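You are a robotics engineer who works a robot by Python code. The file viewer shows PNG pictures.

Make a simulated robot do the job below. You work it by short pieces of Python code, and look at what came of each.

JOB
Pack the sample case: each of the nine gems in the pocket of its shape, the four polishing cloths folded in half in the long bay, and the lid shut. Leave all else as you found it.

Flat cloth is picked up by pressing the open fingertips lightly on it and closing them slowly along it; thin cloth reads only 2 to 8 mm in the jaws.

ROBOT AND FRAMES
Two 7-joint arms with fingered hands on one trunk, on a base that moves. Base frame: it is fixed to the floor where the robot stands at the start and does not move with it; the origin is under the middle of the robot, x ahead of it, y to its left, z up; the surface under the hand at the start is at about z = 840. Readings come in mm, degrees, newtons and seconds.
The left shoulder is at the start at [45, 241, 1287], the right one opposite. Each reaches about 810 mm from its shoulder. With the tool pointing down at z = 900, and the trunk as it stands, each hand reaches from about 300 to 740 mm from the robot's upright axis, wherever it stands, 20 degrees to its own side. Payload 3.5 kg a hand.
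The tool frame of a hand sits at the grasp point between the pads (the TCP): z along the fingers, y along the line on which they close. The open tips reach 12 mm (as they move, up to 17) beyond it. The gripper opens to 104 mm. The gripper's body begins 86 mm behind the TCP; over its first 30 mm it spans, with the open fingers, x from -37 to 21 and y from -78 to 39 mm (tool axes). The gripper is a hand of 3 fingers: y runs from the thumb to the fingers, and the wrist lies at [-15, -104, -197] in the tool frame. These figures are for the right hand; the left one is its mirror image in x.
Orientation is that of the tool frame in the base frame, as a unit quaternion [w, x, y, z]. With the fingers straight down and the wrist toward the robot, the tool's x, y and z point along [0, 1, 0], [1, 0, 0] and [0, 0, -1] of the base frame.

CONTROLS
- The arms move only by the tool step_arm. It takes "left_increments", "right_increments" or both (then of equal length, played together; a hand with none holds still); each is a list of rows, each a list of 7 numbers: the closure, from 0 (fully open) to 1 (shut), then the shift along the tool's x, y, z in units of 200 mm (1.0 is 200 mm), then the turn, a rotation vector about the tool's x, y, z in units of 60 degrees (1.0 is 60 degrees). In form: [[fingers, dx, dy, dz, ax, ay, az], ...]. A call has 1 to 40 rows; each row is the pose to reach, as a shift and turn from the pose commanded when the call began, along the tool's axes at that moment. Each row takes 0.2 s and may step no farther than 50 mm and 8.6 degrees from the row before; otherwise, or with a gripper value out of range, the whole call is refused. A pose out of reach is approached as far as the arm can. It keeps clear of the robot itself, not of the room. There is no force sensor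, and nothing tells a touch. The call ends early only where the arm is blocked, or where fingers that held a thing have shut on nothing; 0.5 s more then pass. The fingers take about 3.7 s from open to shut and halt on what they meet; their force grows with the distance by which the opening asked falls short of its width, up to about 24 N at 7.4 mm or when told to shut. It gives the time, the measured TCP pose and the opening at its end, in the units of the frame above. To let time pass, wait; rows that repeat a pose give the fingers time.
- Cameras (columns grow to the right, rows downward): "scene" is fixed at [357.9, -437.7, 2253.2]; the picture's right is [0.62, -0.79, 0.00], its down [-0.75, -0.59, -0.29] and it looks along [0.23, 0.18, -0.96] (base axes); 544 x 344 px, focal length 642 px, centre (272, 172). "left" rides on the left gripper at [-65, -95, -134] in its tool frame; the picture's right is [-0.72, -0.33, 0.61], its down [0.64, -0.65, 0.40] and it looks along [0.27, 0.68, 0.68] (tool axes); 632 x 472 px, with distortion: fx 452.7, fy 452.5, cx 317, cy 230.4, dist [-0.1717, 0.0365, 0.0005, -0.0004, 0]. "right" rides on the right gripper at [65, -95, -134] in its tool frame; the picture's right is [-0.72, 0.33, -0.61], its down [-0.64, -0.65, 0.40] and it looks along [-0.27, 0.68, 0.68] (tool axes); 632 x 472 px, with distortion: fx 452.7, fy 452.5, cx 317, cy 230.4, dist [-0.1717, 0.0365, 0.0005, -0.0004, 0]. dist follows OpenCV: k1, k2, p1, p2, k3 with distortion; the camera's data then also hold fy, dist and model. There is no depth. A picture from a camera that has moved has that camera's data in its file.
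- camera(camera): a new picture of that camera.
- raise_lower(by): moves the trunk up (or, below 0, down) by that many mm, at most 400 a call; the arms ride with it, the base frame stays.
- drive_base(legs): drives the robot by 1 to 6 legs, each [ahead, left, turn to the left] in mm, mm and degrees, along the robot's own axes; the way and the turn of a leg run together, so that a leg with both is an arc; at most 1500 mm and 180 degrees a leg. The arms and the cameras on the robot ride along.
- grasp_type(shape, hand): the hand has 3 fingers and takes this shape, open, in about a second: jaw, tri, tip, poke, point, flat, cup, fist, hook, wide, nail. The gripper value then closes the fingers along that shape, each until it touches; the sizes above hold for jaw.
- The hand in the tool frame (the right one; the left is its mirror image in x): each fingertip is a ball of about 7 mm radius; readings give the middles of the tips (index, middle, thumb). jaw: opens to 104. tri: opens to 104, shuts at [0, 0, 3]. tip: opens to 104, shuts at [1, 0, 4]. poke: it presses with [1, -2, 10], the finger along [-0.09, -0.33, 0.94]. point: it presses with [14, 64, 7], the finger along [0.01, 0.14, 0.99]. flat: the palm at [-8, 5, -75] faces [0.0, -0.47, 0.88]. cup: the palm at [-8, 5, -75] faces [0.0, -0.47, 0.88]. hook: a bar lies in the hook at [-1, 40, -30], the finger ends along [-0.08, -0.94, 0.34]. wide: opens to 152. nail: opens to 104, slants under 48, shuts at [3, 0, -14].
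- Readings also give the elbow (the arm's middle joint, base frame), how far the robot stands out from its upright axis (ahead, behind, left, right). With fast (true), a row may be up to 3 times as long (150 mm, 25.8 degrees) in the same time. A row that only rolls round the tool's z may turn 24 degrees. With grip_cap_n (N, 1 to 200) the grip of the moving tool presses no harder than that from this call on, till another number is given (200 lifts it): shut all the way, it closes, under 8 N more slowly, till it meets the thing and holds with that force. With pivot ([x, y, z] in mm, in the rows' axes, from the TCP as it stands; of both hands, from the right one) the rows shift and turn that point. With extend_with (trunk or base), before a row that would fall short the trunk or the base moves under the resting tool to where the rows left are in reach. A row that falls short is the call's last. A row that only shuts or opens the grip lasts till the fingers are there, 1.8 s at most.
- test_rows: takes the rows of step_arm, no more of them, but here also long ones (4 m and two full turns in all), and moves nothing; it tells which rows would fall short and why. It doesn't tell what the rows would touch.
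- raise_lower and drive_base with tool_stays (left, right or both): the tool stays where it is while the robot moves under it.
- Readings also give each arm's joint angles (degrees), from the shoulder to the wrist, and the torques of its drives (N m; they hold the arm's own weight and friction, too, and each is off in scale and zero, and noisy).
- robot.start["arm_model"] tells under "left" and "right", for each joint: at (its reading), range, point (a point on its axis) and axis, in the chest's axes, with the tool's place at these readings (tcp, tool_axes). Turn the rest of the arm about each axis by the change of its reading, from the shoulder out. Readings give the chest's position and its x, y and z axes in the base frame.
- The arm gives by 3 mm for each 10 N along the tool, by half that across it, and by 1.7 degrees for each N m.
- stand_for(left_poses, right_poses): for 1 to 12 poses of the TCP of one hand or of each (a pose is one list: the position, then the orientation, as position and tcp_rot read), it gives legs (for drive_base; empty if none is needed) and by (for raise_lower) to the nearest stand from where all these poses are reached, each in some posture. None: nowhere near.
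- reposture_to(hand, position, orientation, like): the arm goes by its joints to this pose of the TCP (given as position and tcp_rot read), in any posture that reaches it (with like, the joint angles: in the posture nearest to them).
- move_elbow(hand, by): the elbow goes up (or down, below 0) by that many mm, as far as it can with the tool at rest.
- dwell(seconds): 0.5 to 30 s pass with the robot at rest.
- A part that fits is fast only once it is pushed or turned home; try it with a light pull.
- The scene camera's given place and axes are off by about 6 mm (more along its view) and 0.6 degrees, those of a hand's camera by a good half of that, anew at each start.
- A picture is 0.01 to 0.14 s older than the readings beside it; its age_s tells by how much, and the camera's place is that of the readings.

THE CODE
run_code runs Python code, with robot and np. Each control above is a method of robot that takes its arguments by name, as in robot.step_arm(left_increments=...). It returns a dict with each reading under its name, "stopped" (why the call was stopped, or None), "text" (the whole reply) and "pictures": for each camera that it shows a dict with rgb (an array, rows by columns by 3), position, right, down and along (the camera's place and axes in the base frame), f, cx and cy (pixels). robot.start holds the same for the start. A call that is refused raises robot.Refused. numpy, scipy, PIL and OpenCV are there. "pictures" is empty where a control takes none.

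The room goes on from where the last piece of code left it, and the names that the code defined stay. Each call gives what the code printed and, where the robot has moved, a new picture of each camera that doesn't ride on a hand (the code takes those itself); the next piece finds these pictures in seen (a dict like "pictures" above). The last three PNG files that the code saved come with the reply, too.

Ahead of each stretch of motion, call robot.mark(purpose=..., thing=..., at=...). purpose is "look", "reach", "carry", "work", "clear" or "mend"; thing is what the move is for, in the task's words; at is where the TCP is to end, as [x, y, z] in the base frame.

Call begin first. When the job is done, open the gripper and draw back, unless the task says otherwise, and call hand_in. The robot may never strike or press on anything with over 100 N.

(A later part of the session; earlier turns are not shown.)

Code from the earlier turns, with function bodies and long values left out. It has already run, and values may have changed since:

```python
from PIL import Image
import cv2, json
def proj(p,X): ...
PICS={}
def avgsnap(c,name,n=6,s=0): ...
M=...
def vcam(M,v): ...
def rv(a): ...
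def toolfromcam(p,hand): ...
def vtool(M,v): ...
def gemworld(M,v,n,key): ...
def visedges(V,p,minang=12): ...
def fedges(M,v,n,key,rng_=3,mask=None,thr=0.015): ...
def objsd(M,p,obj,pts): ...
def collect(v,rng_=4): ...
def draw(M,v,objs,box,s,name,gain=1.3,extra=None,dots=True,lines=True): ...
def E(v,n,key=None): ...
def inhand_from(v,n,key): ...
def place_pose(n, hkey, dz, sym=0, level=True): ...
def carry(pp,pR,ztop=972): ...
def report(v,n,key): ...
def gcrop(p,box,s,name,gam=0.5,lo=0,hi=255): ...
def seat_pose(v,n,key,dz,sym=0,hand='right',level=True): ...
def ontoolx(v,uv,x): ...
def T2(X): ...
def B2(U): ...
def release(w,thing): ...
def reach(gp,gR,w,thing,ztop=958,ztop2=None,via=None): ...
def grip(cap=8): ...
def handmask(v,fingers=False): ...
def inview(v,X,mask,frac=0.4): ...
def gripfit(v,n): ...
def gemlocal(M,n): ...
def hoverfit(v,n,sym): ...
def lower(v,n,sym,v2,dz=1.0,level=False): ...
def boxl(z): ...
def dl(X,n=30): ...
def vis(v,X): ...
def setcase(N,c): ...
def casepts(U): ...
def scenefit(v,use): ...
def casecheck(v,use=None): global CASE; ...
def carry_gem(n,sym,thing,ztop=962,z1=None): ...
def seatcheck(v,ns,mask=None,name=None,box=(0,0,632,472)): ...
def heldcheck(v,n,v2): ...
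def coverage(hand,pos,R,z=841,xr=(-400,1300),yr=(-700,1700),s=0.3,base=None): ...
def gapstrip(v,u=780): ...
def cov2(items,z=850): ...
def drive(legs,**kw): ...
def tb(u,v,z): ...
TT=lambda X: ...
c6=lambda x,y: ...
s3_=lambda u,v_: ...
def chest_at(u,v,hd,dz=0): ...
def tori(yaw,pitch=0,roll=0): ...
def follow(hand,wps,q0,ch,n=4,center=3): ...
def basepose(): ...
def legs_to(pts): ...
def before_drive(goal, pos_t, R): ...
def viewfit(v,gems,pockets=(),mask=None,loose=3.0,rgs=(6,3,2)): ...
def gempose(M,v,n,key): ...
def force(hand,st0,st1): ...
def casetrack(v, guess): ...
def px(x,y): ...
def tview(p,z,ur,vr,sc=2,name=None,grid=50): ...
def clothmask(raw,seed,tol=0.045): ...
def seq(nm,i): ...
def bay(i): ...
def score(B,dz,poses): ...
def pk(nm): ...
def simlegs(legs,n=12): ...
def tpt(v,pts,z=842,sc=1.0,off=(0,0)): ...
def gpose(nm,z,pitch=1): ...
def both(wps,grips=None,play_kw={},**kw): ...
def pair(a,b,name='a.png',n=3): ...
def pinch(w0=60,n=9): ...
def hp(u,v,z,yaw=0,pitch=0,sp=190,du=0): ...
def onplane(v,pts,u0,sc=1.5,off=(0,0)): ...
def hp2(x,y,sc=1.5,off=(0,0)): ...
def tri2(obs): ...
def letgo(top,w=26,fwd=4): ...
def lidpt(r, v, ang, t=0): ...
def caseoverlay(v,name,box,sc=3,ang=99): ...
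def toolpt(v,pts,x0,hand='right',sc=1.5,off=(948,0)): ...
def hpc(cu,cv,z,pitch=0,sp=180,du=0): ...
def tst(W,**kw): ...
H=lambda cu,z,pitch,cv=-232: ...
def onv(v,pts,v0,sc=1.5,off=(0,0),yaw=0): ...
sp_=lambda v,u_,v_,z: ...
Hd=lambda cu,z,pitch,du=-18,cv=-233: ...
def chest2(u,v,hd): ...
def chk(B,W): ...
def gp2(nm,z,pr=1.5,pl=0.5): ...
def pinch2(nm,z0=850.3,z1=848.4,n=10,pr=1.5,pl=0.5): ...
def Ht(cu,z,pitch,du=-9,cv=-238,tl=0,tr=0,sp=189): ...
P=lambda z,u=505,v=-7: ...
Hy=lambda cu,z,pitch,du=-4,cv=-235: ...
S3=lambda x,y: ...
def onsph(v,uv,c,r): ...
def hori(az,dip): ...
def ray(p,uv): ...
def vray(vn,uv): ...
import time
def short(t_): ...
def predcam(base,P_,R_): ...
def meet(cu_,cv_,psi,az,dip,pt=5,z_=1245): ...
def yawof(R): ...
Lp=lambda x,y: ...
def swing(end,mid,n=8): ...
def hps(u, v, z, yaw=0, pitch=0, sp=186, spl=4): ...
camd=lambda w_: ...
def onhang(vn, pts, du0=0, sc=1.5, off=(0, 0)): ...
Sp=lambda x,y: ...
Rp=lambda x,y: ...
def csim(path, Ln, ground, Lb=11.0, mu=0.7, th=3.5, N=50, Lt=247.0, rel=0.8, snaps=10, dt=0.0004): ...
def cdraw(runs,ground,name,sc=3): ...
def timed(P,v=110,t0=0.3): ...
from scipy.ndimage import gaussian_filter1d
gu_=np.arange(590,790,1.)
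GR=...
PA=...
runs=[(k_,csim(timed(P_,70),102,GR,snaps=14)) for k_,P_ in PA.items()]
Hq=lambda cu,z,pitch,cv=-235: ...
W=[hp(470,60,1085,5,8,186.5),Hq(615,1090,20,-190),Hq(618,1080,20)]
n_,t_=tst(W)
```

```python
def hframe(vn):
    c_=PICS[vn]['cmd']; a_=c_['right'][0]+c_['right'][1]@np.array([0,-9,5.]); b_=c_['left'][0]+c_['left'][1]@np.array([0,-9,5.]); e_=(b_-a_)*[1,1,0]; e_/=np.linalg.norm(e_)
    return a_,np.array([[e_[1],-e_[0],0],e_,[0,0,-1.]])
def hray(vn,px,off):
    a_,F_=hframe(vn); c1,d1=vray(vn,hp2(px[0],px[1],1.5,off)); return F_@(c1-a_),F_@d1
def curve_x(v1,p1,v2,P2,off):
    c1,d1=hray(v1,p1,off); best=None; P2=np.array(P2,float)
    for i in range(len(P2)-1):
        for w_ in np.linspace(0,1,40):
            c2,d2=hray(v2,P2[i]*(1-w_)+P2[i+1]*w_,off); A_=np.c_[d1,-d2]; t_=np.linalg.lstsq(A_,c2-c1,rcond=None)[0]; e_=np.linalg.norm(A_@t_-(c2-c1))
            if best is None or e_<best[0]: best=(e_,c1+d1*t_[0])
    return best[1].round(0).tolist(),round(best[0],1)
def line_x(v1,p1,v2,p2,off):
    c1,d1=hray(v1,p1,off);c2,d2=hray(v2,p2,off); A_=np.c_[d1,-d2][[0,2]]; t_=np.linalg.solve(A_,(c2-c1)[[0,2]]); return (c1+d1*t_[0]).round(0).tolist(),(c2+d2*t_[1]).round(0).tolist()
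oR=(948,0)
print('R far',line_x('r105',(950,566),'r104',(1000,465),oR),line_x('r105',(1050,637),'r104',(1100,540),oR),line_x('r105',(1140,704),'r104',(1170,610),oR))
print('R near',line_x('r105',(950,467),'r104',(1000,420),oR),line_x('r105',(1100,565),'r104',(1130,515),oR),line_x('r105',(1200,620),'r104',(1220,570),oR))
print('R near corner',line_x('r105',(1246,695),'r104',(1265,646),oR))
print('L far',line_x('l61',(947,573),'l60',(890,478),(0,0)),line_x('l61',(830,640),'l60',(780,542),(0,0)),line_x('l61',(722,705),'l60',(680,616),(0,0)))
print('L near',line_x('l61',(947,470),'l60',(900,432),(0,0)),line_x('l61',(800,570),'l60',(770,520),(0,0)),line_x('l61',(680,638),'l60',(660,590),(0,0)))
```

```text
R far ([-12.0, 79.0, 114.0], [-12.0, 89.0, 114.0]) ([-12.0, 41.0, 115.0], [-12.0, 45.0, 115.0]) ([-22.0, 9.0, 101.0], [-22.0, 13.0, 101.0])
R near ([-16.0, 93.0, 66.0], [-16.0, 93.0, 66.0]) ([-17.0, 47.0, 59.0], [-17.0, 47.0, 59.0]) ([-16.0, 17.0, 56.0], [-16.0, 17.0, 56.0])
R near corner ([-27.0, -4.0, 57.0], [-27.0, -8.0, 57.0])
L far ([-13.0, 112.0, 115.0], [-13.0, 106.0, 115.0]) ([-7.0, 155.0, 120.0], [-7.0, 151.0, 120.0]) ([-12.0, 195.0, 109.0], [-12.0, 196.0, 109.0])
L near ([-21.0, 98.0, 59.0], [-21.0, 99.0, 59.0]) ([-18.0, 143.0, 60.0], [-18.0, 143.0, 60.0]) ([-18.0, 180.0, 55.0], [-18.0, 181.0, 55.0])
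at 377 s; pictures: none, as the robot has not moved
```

```python
p=avgsnap('scene','s67',12); box=(225,235,315,325); sc_=11
gcrop(p,box,sc_,'z1.png',gam=0.8); im_=np.array(Image.open('z1.png')); ps=vcam(M,'s67')
a_,F_=hframe('r105')
for vn,off,px,col in [('r105',oR,(950,566),(255,0,0)),('l61',(0,0),(830,640),(255,0,0)),('r105',oR,(1050,637),(255,0,0)),('r105',oR,(1000,500),(0,0,255)),('l61',(0,0),(880,520),(0,0,255))]:
    c1,d1=vray(vn,hp2(px[0],px[1],1.5,off)); row=[]
    for dz in ((100,120,140,160) if col[0] else (50,70,90,110)):
        X=c1+d1*((a_[2]-dz-c1[2])/d1[2]); q=(proj(ps,X[None])[0]-box[:2]+.5)*sc_; row.append((dz,(F_@(X-a_))[:2].round().tolist()))
        cv2.circle(im_,(int(q[0]),int(q[1])),3,col,-1); cv2.putText(im_,str(dz),(int(q[0])+4,int(q[1])),0,0.4,col,1)
    print(vn,px,row)
for w_ in np.linspace(0,186,10):
    q=(proj(ps,(a_+F_[1]*w_)[None])[0]-box[:2]+.5)*sc_; cv2.circle(im_,(int(q[0]),int(q[1])),2,(255,255,255),-1)
Image.fromarray(im_).save('z1.png')
```

```text
r105 (950, 566) [(100, [-20.0, 78.0]), (120, [-9.0, 80.0]), (140, [2.0, 81.0]), (160, [13.0, 82.0])]
l61 (830, 640) [(100, [-18.0, 152.0]), (120, [-7.0, 155.0]), (140, [5.0, 158.0]), (160, [16.0, 161.0])]
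r105 (1050, 637) [(100, [-20.0, 43.0]), (120, [-9.0, 41.0]), (140, [2.0, 38.0]), (160, [12.0, 36.0])]
r105 (1000, 500) [(50, [-26.0, 77.0]), (70, [-12.0, 78.0]), (90, [2.0, 79.0]), (110, [15.0, 81.0])]
l61 (880, 520) [(50, [-27.0, 119.0]), (70, [-13.0, 118.0]), (90, [0.0, 118.0]), (110, [14.0, 118.0])]
at 377 s; pictures: z1.png
```

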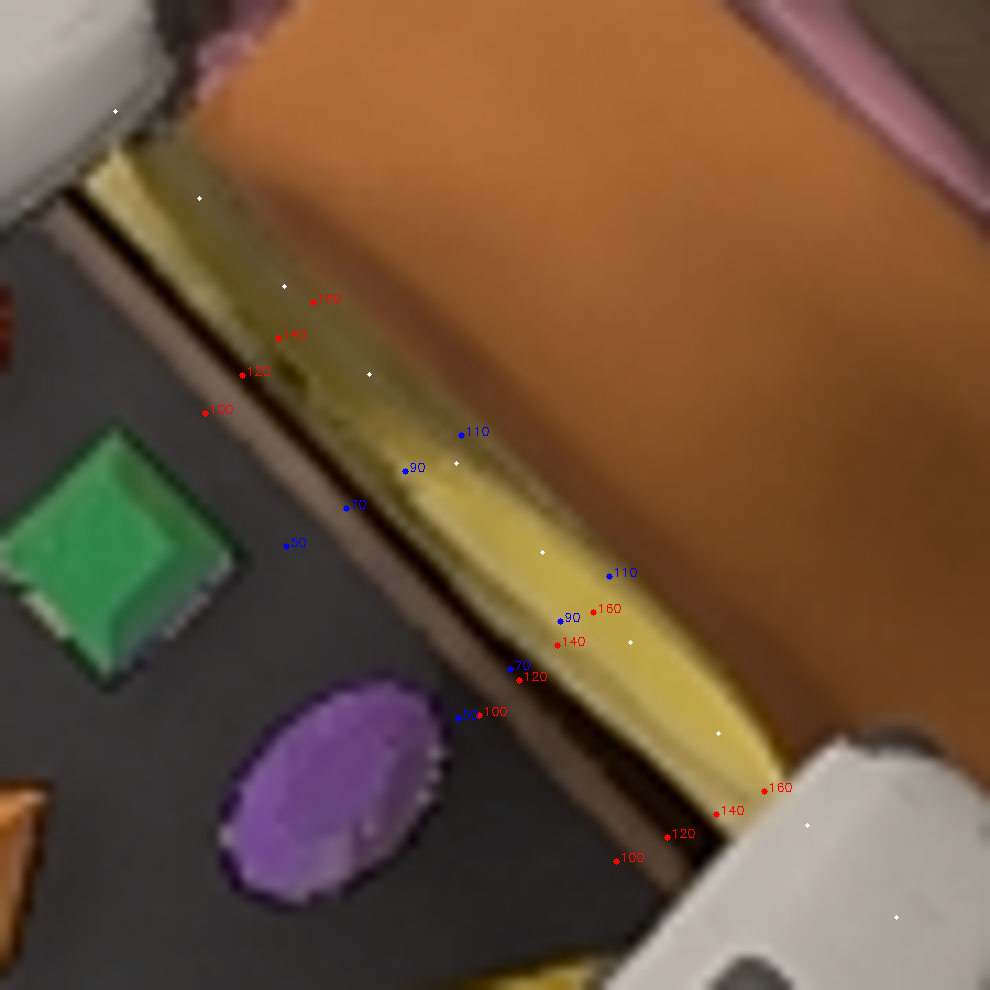

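```python
PB=[(622,1030,10),(622,1008,10),(668,1004,10),(640,992,10),(634,986,10),(660,972,10),(700,930,10),(726,895,10)]
GR2=GR+[0,-6]; GR2[:,1]=np.maximum(GR2[:,1],848); GR3=GR.copy(); GR3[:,1]=848+(GR[:,1]-848)*1.2
runs=[('nominal',csim(timed(PB,60),107,GR,snaps=14)),('Ln100',csim(timed(PB,60),100,GR,snaps=14)),('Ln115',csim(timed(PB,60),115,GR,snaps=14)),
      ('low stack',csim(timed(PB,60),107,GR2,snaps=14)),('high stack, mu1',csim(timed(PB,60),107,GR3,mu=1.0,snaps=14)),('Lb14 mu.5',csim(timed(PB,60),107,GR,Lb=14,mu=.5,snaps=14))]
cdraw(runs,GR,'z1.png')
```

```text
at 377 s; pictures: z1.png
```

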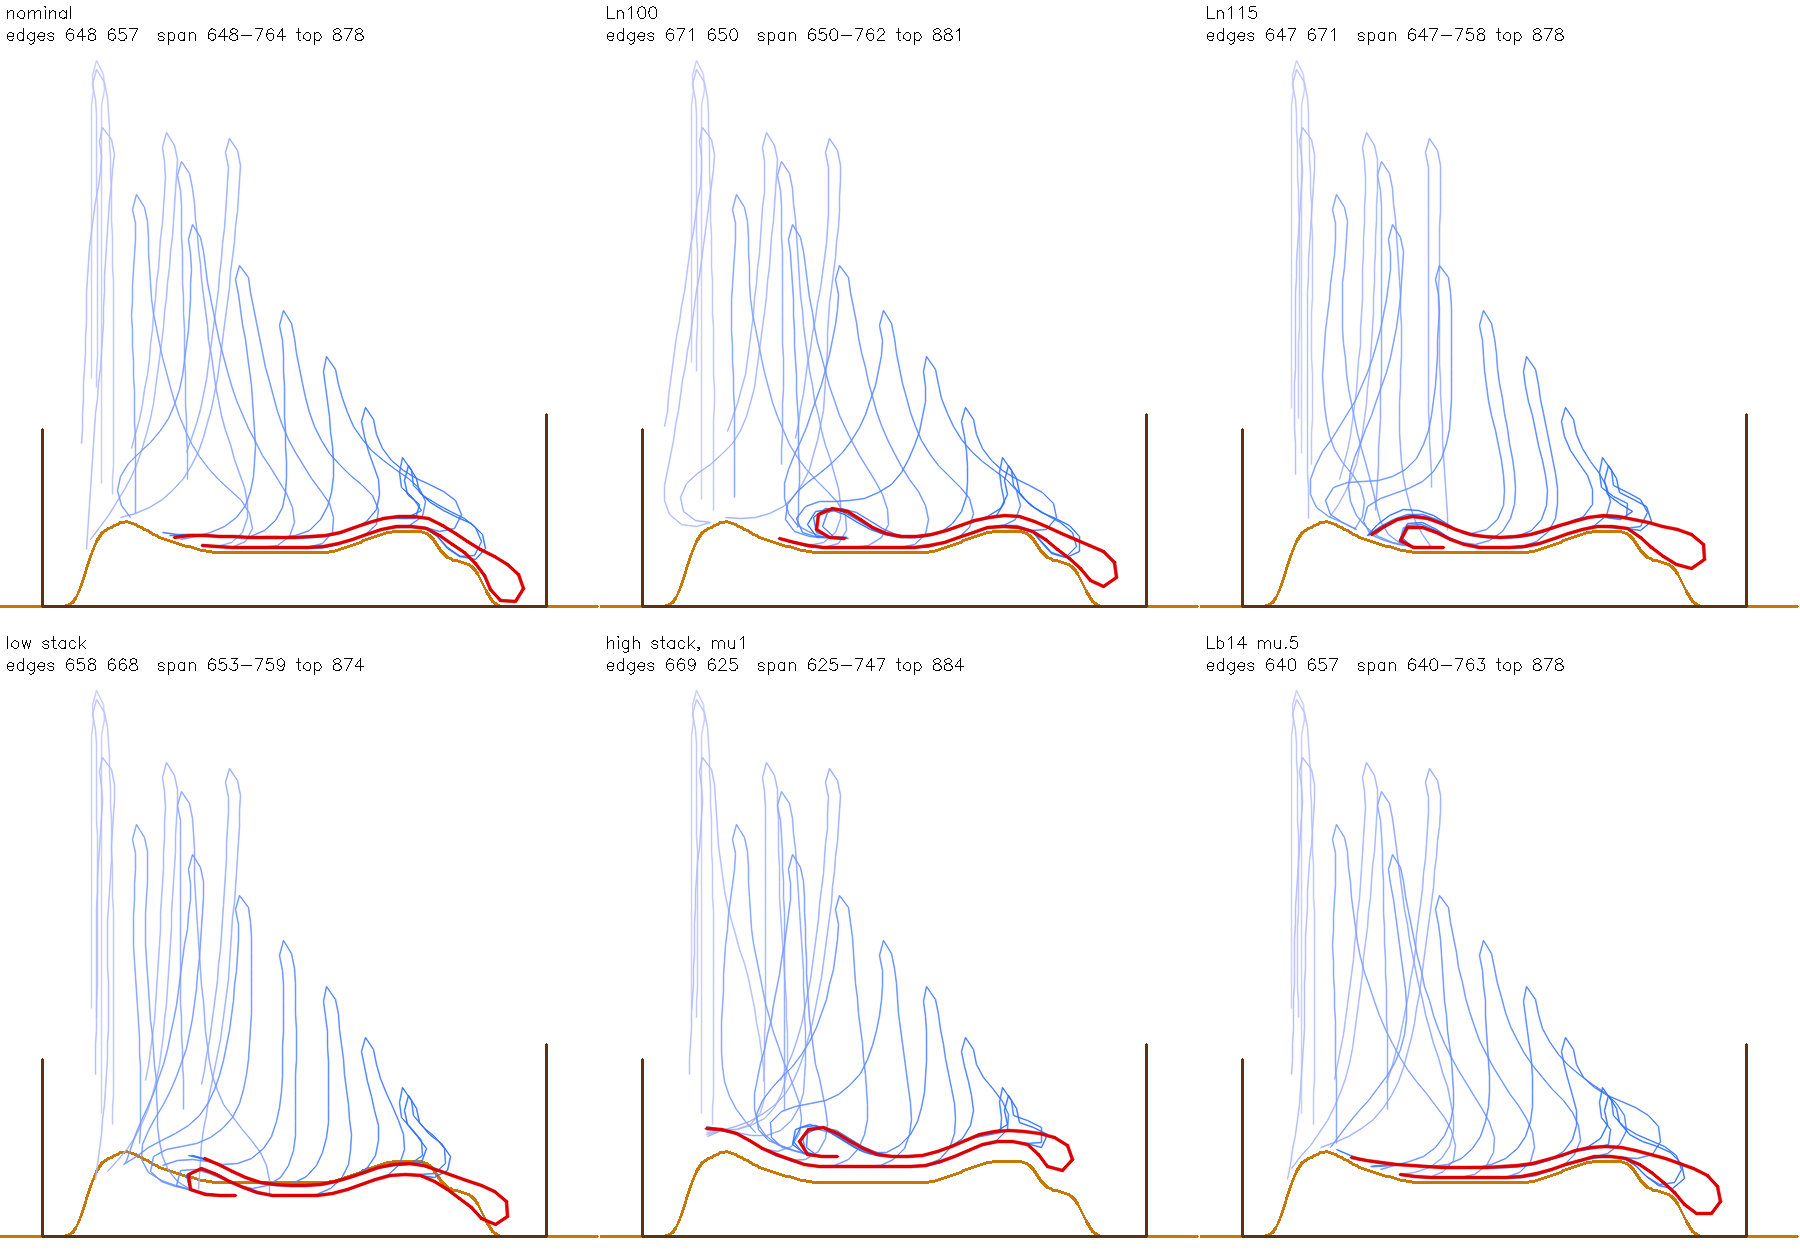

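```python
def six(PB,v=70):
    return [('nominal',csim(timed(PB,v),107,GR,snaps=14)),('Ln100',csim(timed(PB,v),100,GR,snaps=14)),('Ln115',csim(timed(PB,v),115,GR,snaps=14)),
      ('low stack',csim(timed(PB,v),107,GR2,snaps=14)),('high stack, mu1',csim(timed(PB,v),107,GR3,mu=1.0,snaps=14)),('Lb14 mu.5',csim(timed(PB,v),107,GR,Lb=14,mu=.5,snaps=14))]
PB=[(614,1030,10),(614,996,10),(688,994,10),(640,990,10),(622,984,10),(620,974,10),(660,968,10),(700,930,10),(728,895,10)]
cdraw(six(PB),GR,'z1.png')
```

```text
at 377 s; pictures: z1.png
```

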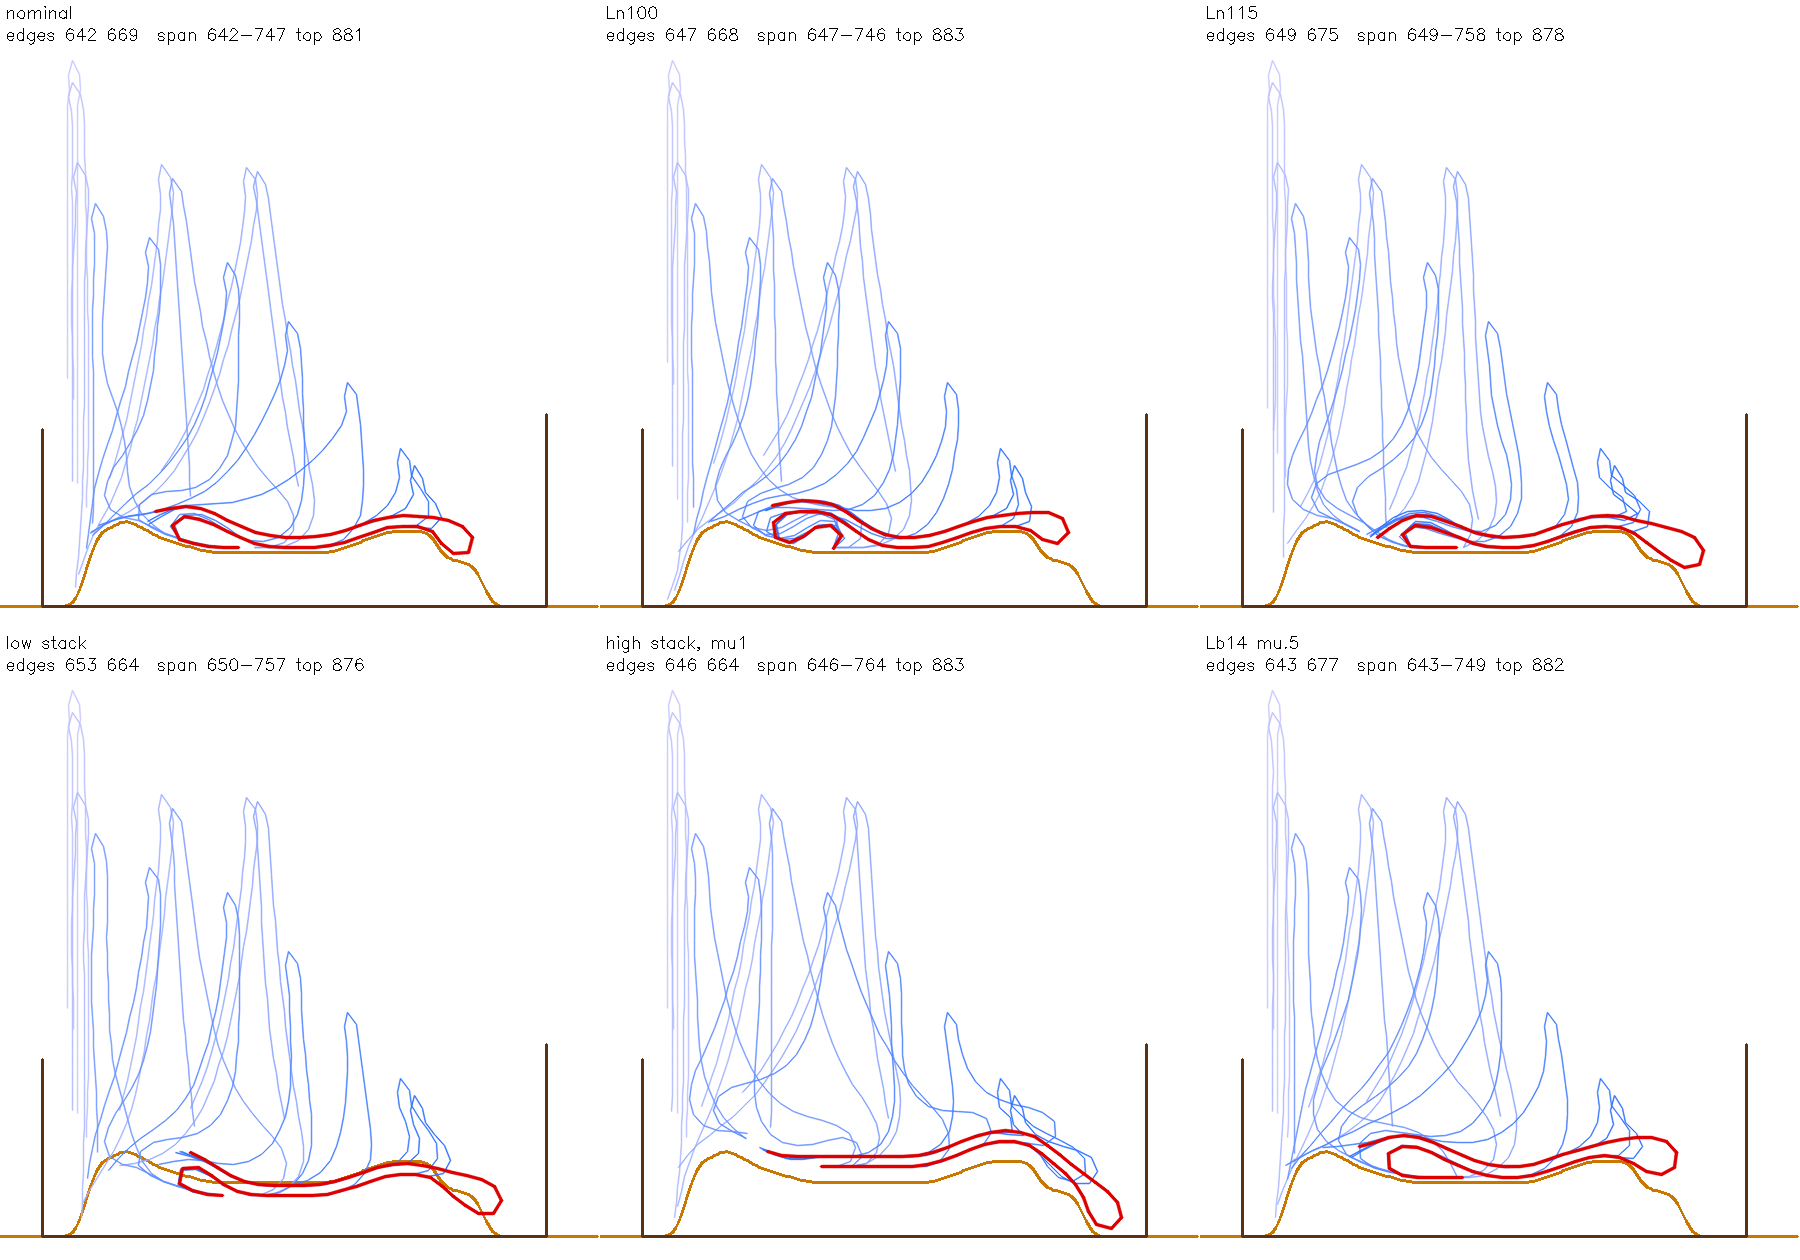

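```python
def bsim(paths,Ln,grounds,Lb,mu,th=3.5,N=42,Lt=247.,rel=0.6,snaps=0,dt=6e-4,lag=0.12):
    B=len(paths); l=Lt/(N-1); g=9810.; kb=(g*np.array(Lb,float)**3/l**2)[:,None]; ks=1.3e6; kc=2.5e5; ic=np.round(np.array(Ln)/l).astype(int); mu=np.array(mu,float)
    T_=np.array([p_[-1,0] for p_ in paths]); ns=int((T_.max()+rel)/dt); tt_=np.arange(ns)*dt
    PP=np.array([[gaussian_filter1d(np.interp(tt_[::10],p_[:,0],p_[:,j]),lag/(10*dt),mode='nearest') for j in(1,2,3)] for p_ in paths]); PP=np.array([[np.interp(tt_,tt_[::10],q) for q in p_] for p_ in PP])
    sN=(np.arange(N)[None]-ic[:,None])*l; z=(PP[:,0,:1]+np.sign(sN)*th/2)+1j*(PP[:,1,:1]-np.abs(sN)); v=np.zeros_like(z)
    GZ=np.array([q[:,1] for q in grounds]); GS=np.gradient(GZ,axis=1); bi=np.arange(B)[:,None]
    I0,J0=np.meshgrid(np.arange(N),np.arange(N-1),indexing='ij'); ok=(I0-J0>2)|(J0-I0>1); I0=I0[ok];J0=J0[ok]
    hold=ic[:,None]+np.array([-1,0,1]); loc=np.array([-th/2-.3-5.6j,0,th/2+.3-5.6j]); out=[]; ts=set((np.linspace(0,T_.max(),snaps)/dt).astype(int).tolist()) if snaps else ()
    for k in range(ns):
        if k%16==0:
            b_,m_=np.nonzero(np.abs(z[:,I0]-((z[:,1:]+z[:,:-1])/2)[:,J0])<th+l/2+3.5); I=b_*N+I0[m_]; J=b_*N+J0[m_]; muc=mu[b_]
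        e=np.diff(z,axis=1); le=np.abs(e); u=e/le; dv=np.diff(v,axis=1)*u.conj()
        a=np.angle(u[:,1:]*u[:,:-1].conj()); Mo=kb*(a+0.003*np.diff(dv.imag/le,axis=1)); tq=np.zeros((B,N-1)); tq[:,:-1]+=Mo; tq[:,1:]-=Mo
        f=u*(ks*(le-l)+130*dv.real-1j*tq/le); F=-4*v-1j*g; F[:,:-1]+=f; F[:,1:]-=f
        zf=z.ravel(); vf=v.ravel(); ee=zf[J+1]-zf[J]; d=zf[I]-zf[J]; w=np.clip((d/ee).real,0,1); d=d-ee*w; dn=np.abs(d)+1e-9; c=np.nonzero(dn<th)[0]
        if len(c):
            Ic,Jc,w=I[c],J[c],w[c]; n_=d[c]/dn[c]; vr=(vf[Ic]-vf[Jc]*(1-w)-vf[Jc+1]*w)*n_.conj(); fn=np.maximum(0,0.4*kc*(th-dn[c])-70*vr.real)
            f=n_*(fn-1j*np.clip(vr.imag*0.15/dt,-muc[c]*fn,muc[c]*fn)); ix=np.r_[Ic,Jc,Jc+1]; f=np.r_[f,-f*(1-w),-f*w]
            F+=(np.bincount(ix,f.real,B*N)+1j*np.bincount(ix,f.imag,B*N)).reshape(B,N)
        xi=np.clip(z.real-590,0,198.9); i0=xi.astype(int); sl=GS[bi,i0]; q=1/np.sqrt(1+sl*sl); t_=q*(1+1j*sl); pen=(GZ[bi,i0]+sl*(xi-i0)-z.imag)*q+th/2
        fn=np.where(pen>0,np.maximum(0,kc*pen-200*(v*t_.conj()).imag),0); F+=1j*t_*fn
        F+=kc*np.maximum(0,606-z.real)*(z.imag<905)*(z.real>598)-kc*np.maximum(0,z.real-770)*(z.imag<912)
        v+=F*dt; lim=mu[:,None]*fn*dt; v-=t_*np.clip((v*t_.conj()).real,-lim,lim)
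        on=np.nonzero(k*dt<T_)[0]
        if len(on): v[on[:,None],hold[on]]=((PP[on,0,k]+1j*PP[on,1,k])[:,None]+loc*np.exp(1j*np.radians(PP[on,2,k]))[:,None]-z[on[:,None],hold[on]])/dt*0.5
        z+=v*dt
        if k in ts: out.append(z.copy())
    out.append(z.copy()); return np.array(out)
rng=np.random.default_rng(1)
def rground():
    hh=rng.uniform(4,13); hs=rng.uniform(-7,7); dz=rng.uniform(-4,4)
    return np.c_[gu_,gaussian_filter1d(np.interp(gu_,[590,615+hs,622+hs,632+hs,645+hs,660,700,720,733,738,748,754,790],[848,848,862+hh+dz,866+hh+dz,866+hh/3+dz,866+dz,866+dz,873+dz,873+dz,864,862,848,848]),2)]
COND=[(rng.uniform(99,114),rground(),rng.uniform(9,14),rng.uniform(.5,1.)) for i in range(12)]
def evalp(PS,cond=None,snaps=0):
    cond=cond or COND; o=bsim([p_ for p_ in PS for c in cond],*zip(*[c for p_ in PS for c in cond]),snaps=snaps); z=o[-1].reshape(len(PS),len(cond),-1)
    dm=np.abs(z-z[:,:,::-1]); return dm.max(2),dm[:,:,0],np.ptp(z.real,axis=2),o
def tv(P,t0=0.2):
    P=np.array(P,float); t=np.r_[0,np.cumsum(np.hypot(*np.diff(P[:,:2],axis=0).T)/P[1:,3])]+t0
    return np.vstack([np.r_[0,P[0,:3]],np.c_[t,P[:,:3]],np.r_[t[-1]+0.35,P[-1,:3]]])
CAND={'plain':[(614,1025,10,80),(614,1000,10,80),(650,996,10,80),(735,897,10,110)],
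 'v15':[(614,1025,10,80),(614,1002,10,80),(650,1000,10,80),(650,978,10,60),(675,962,10,110),(735,897,10,110)],
 'r10':[(614,1025,10,80),(614,1002,10,80),(652,1000,10,80),(642,984,10,50),(642,978,10,50),(670,962,10,130),(730,897,10,110)],
 'r20':[(614,1025,10,80),(614,1002,10,80),(652,1000,10,80),(644,988,10,50),(630,984,10,50),(630,978,10,40),(662,964,10,130),(725,897,10,110)],
 'deep':[(614,1025,10,80),(614,1002,10,80),(640,998,10,80),(632,985,10,50),(618,978,10,50),(618,966,10,40),(655,958,10,130),(718,897,10,110)],
 'gap':[(616,1025,10,80),(616,1006,10,80),(628,1000,10,80),(620,968,10,50),(650,958,10,100),(715,897,10,110)]}
t0_=time.time(); mx,ce,wd,o=evalp([tv(p_) for p_ in CAND.values()]); print(time.time()-t0_)
for i,k_ in enumerate(CAND): print(k_,'max',mx[i].round().astype(int),'edge',ce[i].round().astype(int),'width',wd[i].round().astype(int))
```

```text
3.3004612922668457
plain max [31 31 45 42 21 30 43 30 46 41 41 45] edge [29 29 35 37 20 29 37 29 39 38 37 39] width [133 132 128 131 126 131 132 129 122 126 131 122]
v15 max [30 28 42 38 19 26 42 27 50 41 41 46] edge [28 27 34 34 18 25 38 25 42 38 38 41] width [132 132 130 131 126 128 135 127 121 125 129 121]
r10 max [30 25 45 40 16 20 42 22 45 38 39 42] edge [28 23 39 36 15 20 37 22 40 36 37 40] width [127 129 123 126 124 127 126 126 120 122 125 120]
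r20 max [35 23 42 36 12 17 39 20 41 35 36 39] edge [35 21 38 33 12 17 35 20 40 34 35 39] width [115 128 121 124 122 123 124 126 118 119 123 117]
deep max [35 28 38 29 18 26 36 23 41 29 30 40] edge [35 28 37 29 18 26 33 23 30 29 30 29] width [110 118 118 119 107 114 122 114 112 114 118 112]
gap max [34 28 39 28 17 22 34 21 39 26 28 40] edge [34 28 36 28 17 22 32 21 29 26 28 23] width [109 118 118 118 108 111 121 111 111 113 116 108]
at 377 s; pictures: none, as the robot has not moved
```

```python
def mk(q):
    return tv([(q[0],1025,10,80),(q[0],q[1],10,80),(q[2],q[3],10,80),(q[4],q[5],10,q[12]),(q[6],q[7],10,q[13]),(q[8],q[9],10,q[14]),(q[10],q[11],10,q[15]),(q[16],895,10,100)])
qm=np.array([614,1002,664,1002,655,988,640,982,670,962,700,932,50,50,130,110,728.]); qs=np.array([3,6,10,6,10,6,10,6,12,8,10,10,20,20,50,30,6.])
lo_=np.array([611,980,620,980,615,960,615,950,620,920,660,900,20,20,30,40,700.]); hi_=np.array([640,1020,720,1020,720,1020,720,1010,730,1000,745,980,200,200,240,240,738.])
HIST=[]
def cem(n=4):
    global qm,qs
    for it in range(n):
        Qs=np.clip(qm+qs*rng.normal(size=(22,len(qm))),lo_,hi_); Qs[0]=qm
        mx,ce,wd,o=evalp([mk(q) for q in Qs]); sc1=np.sqrt((np.maximum(mx,12)**2).mean(1)); od=np.argsort(sc1); HIST.extend(zip(sc1,Qs))
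        el=Qs[od[:5]]; qs=0.65*qs+0.35*np.sqrt(((el-qm)**2).mean(0)); qm=el.mean(0); print(round(sc1[0],1),sc1[od[:4]].round(1),mx[od[0]].round().astype(int))
t0_=time.time(); cem(4); print(qm.round(),time.time()-t0_)
```

```text
31.0 [24.  26.  26.2 26.8] [19 26 10 11 38 18 12 18 36 24 12 36]
28.9 [24.8 25.6 26.7 26.7] [15 37 12 19 23 15 14 17 40 29 14 38]
27.8 [25.3 25.9 26.1 26.7] [34 30 22 22 24 30 27 24 32 17 20 14]
26.6 [24.7 26.6 27.  27. ] [16 37 14 13 26 16 12 17 40 22 13 42]
[ 615.  995.  681. 1002.  638.  992.  640.  980.  667.  973.  690.  922.   45.   29.  168.  124.  734.] 74.217689037323
at 377 s; pictures: none, as the robot has not moved
```

```python
def Hc(cu,z,pitch=10,cv=-235,sp=186.5,du=0):
    # pose of both hands for the crest of the cloth at (cu,z)
    a_=np.radians(pitch); return hpc(cu+9*np.cos(a_)-3*np.sin(a_),cv,z+9*np.sin(a_)+3*np.cos(a_),pitch,sp,du)
W=[Hc(614,1040,12),Hc(615,1000,10),Hc(662,999,10)]
robot.mark(purpose='work',thing='yellow polishing cloth',at=W[-1]['right'][0].tolist())
r=both(W,play_kw=dict(quiet=True),v=15,v0=6,v1=4,acc=4,blend=[10,6])
def look(n1,n2,n3,zs=872):
    pair(n1,n2,n=3); p_=avgsnap('scene',n3,6); cview(n3,zs,'z1.png')
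def cview(vn,z,name,ur=(590,790),vr=(-390,-80),sc=4.):
    p_=vcam(M,vn); us=np.arange(ur[1],ur[0],-1/sc); vs=np.arange(vr[1],vr[0],-1/sc); V,U=np.meshgrid(vs,us)
    uv=proj(p_,casepts(np.c_[U.ravel(),V.ravel(),np.full(U.size,z)])).astype(np.float32)
    im=cv2.remap(np.array(p_['rgb']).astype(np.uint8),uv[:,0].reshape(U.shape),uv[:,1].reshape(U.shape),cv2.INTER_CUBIC); im=((im/255.)**0.75*255).astype(np.uint8); ov=im.copy()
    for x in range(int(np.ceil(ur[0]/20))*20,int(ur[1])+1,20): r_=int(round((ur[1]-x)*sc)); cv2.line(ov,(0,r_),(im.shape[1],r_),(0,255,255),1)
    for y in range(int(np.ceil(vr[0]/50))*50,int(vr[1])+1,50): c2=int(round((vr[1]-y)*sc)); cv2.line(ov,(c2,0),(c2,im.shape[0]),(0,255,255),1)
    im=cv2.addWeighted(im,0.8,ov,0.2,0)
    for x in range(int(np.ceil(ur[0]/20))*20,int(ur[1])+1,20): cv2.putText(im,str(x),(2,int(round((ur[1]-x)*sc))-2),0,0.45,(255,255,255),1)
    for y in range(int(np.ceil(vr[0]/50))*50,int(vr[1])+1,50): cv2.putText(im,str(y),(int(round((vr[1]-y)*sc))+2,12),0,0.45,(255,255,255),1)
    if name: Image.fromarray(im).save(name)
    return im
look('r106','l62','s68')
```

```text
at 380 s; pictures: scene, a.png, z1.png
```

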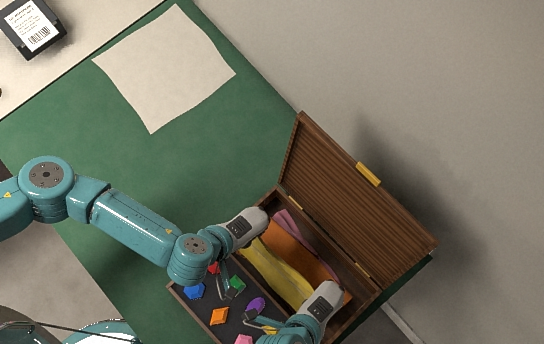

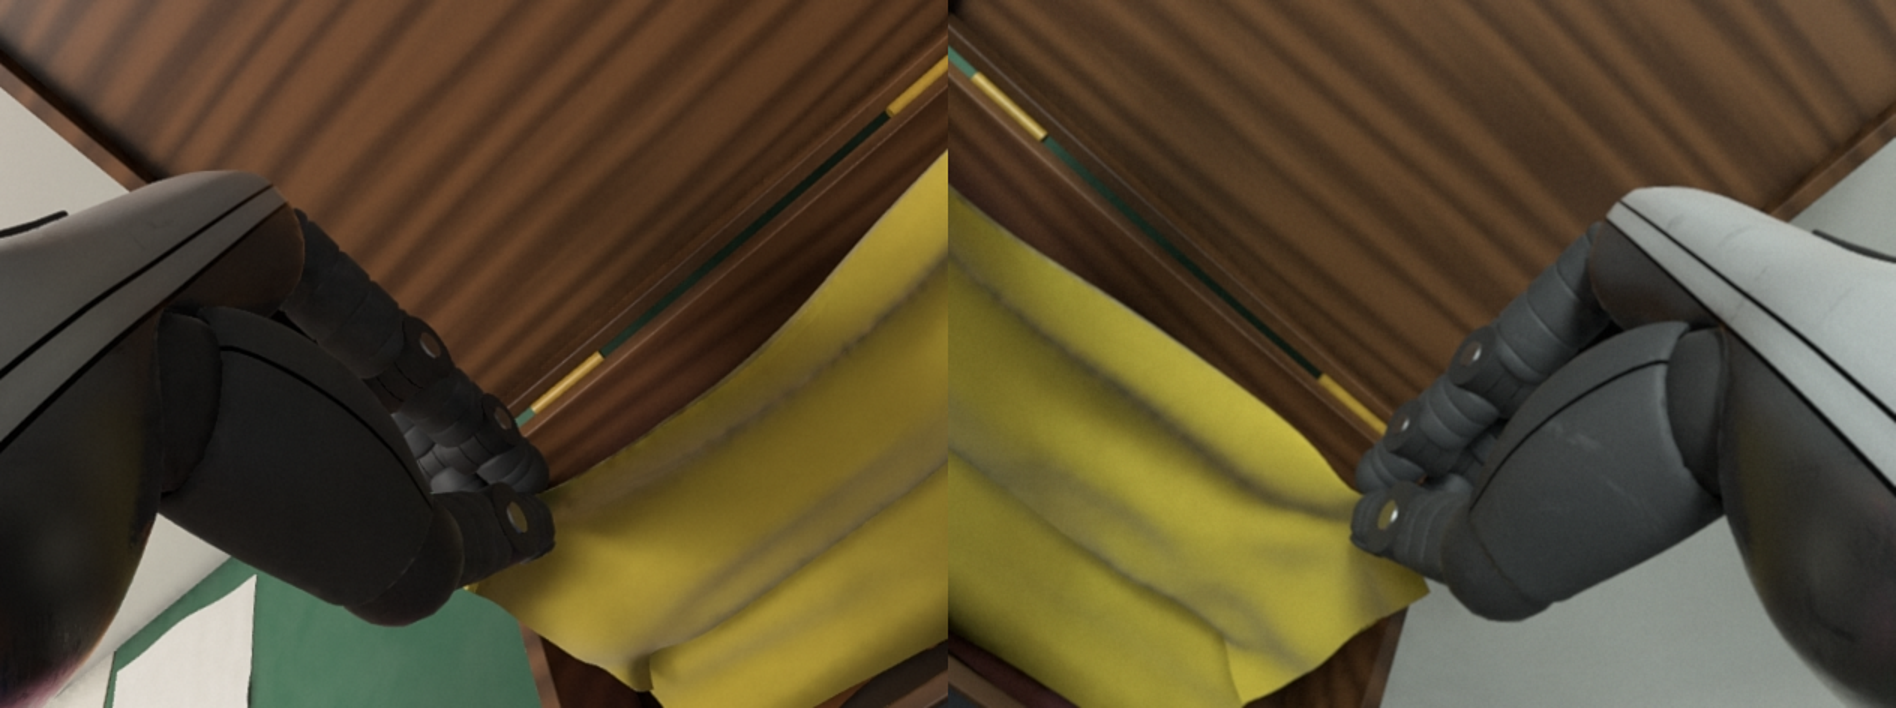

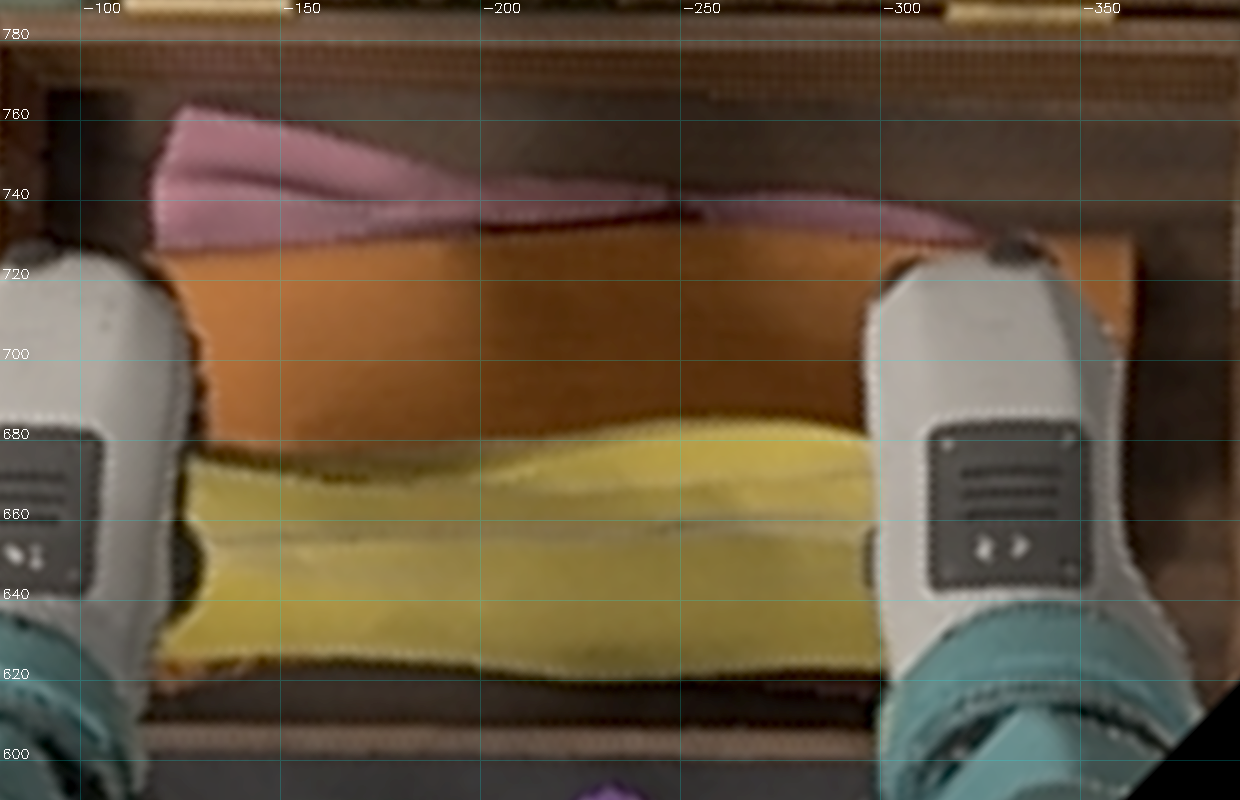

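```python
W=[Hc(652,992,10),Hc(634,990,10)]
robot.mark(purpose='work',thing='yellow polishing cloth',at=W[-1]['right'][0].tolist())
r=both(W,play_kw=dict(quiet=True),v=9,v0=5,v1=3,acc=3,blend=5)
for i in range(4): robot.camera(camera='scene')
look('r107','l63','s69')
```

```text
at 381 s; pictures: scene, a.png, z1.png
```

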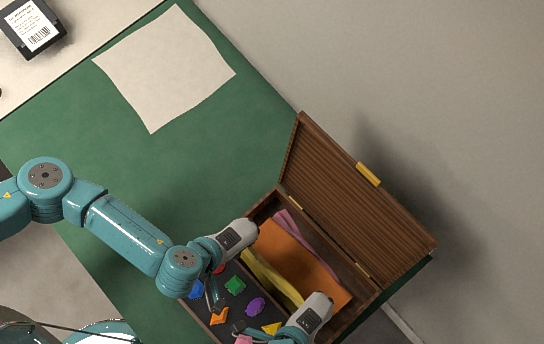

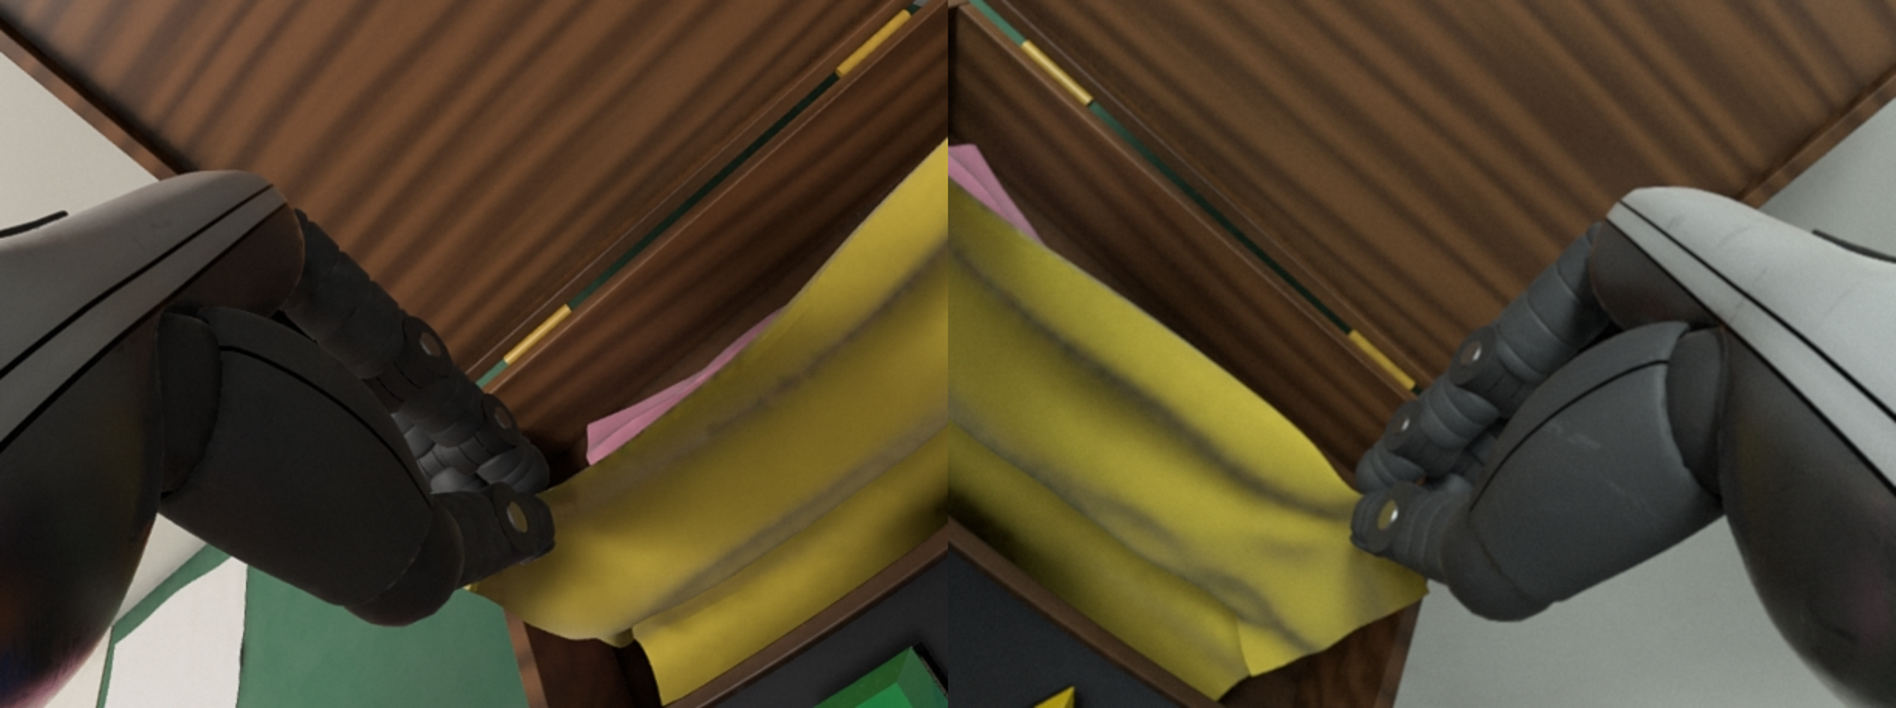

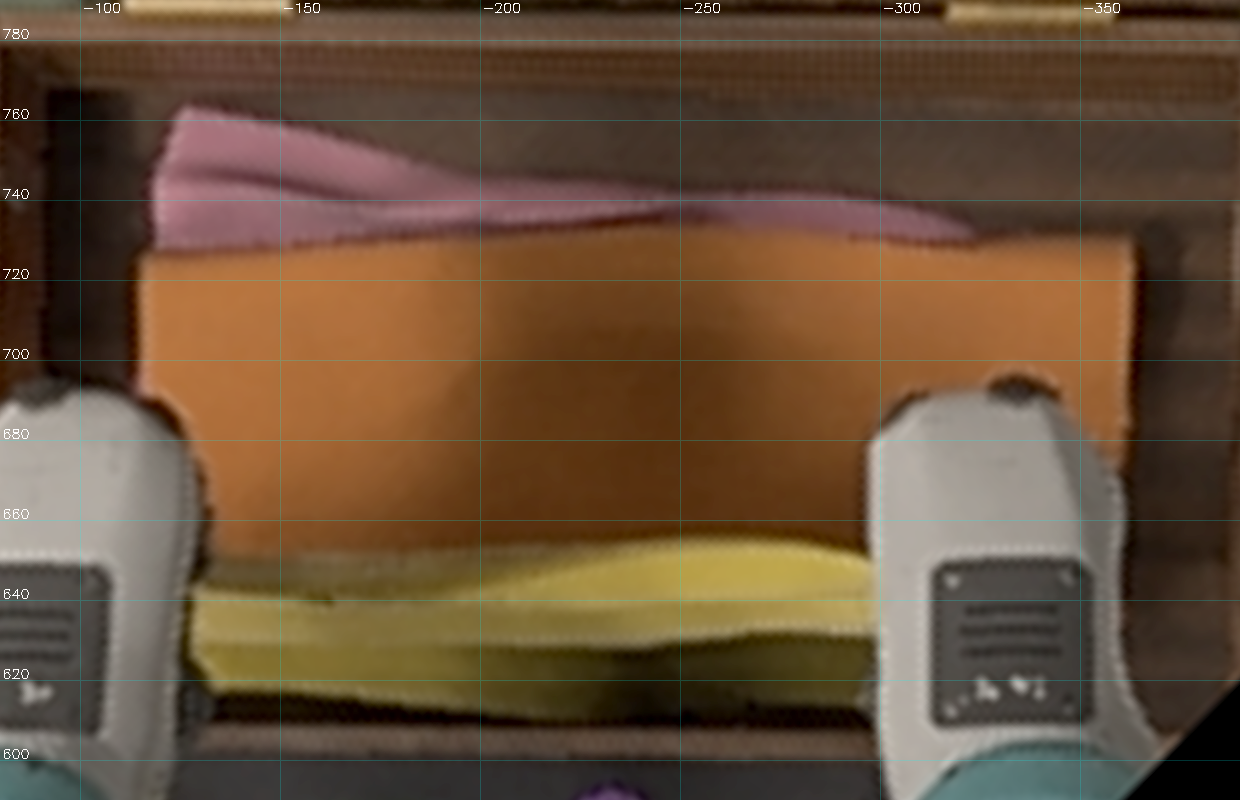

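```python
W=[Hc(660,996,10),Hc(688,995,10)]
robot.mark(purpose='work',thing='yellow polishing cloth',at=W[-1]['right'][0].tolist())
r=both(W,play_kw=dict(quiet=True),v=14,v0=6,v1=4,acc=4,blend=8)
for i in range(3): robot.camera(camera='scene')
look('r108','l64','s70')
```

```text
at 383 s; pictures: scene, a.png, z1.png
```

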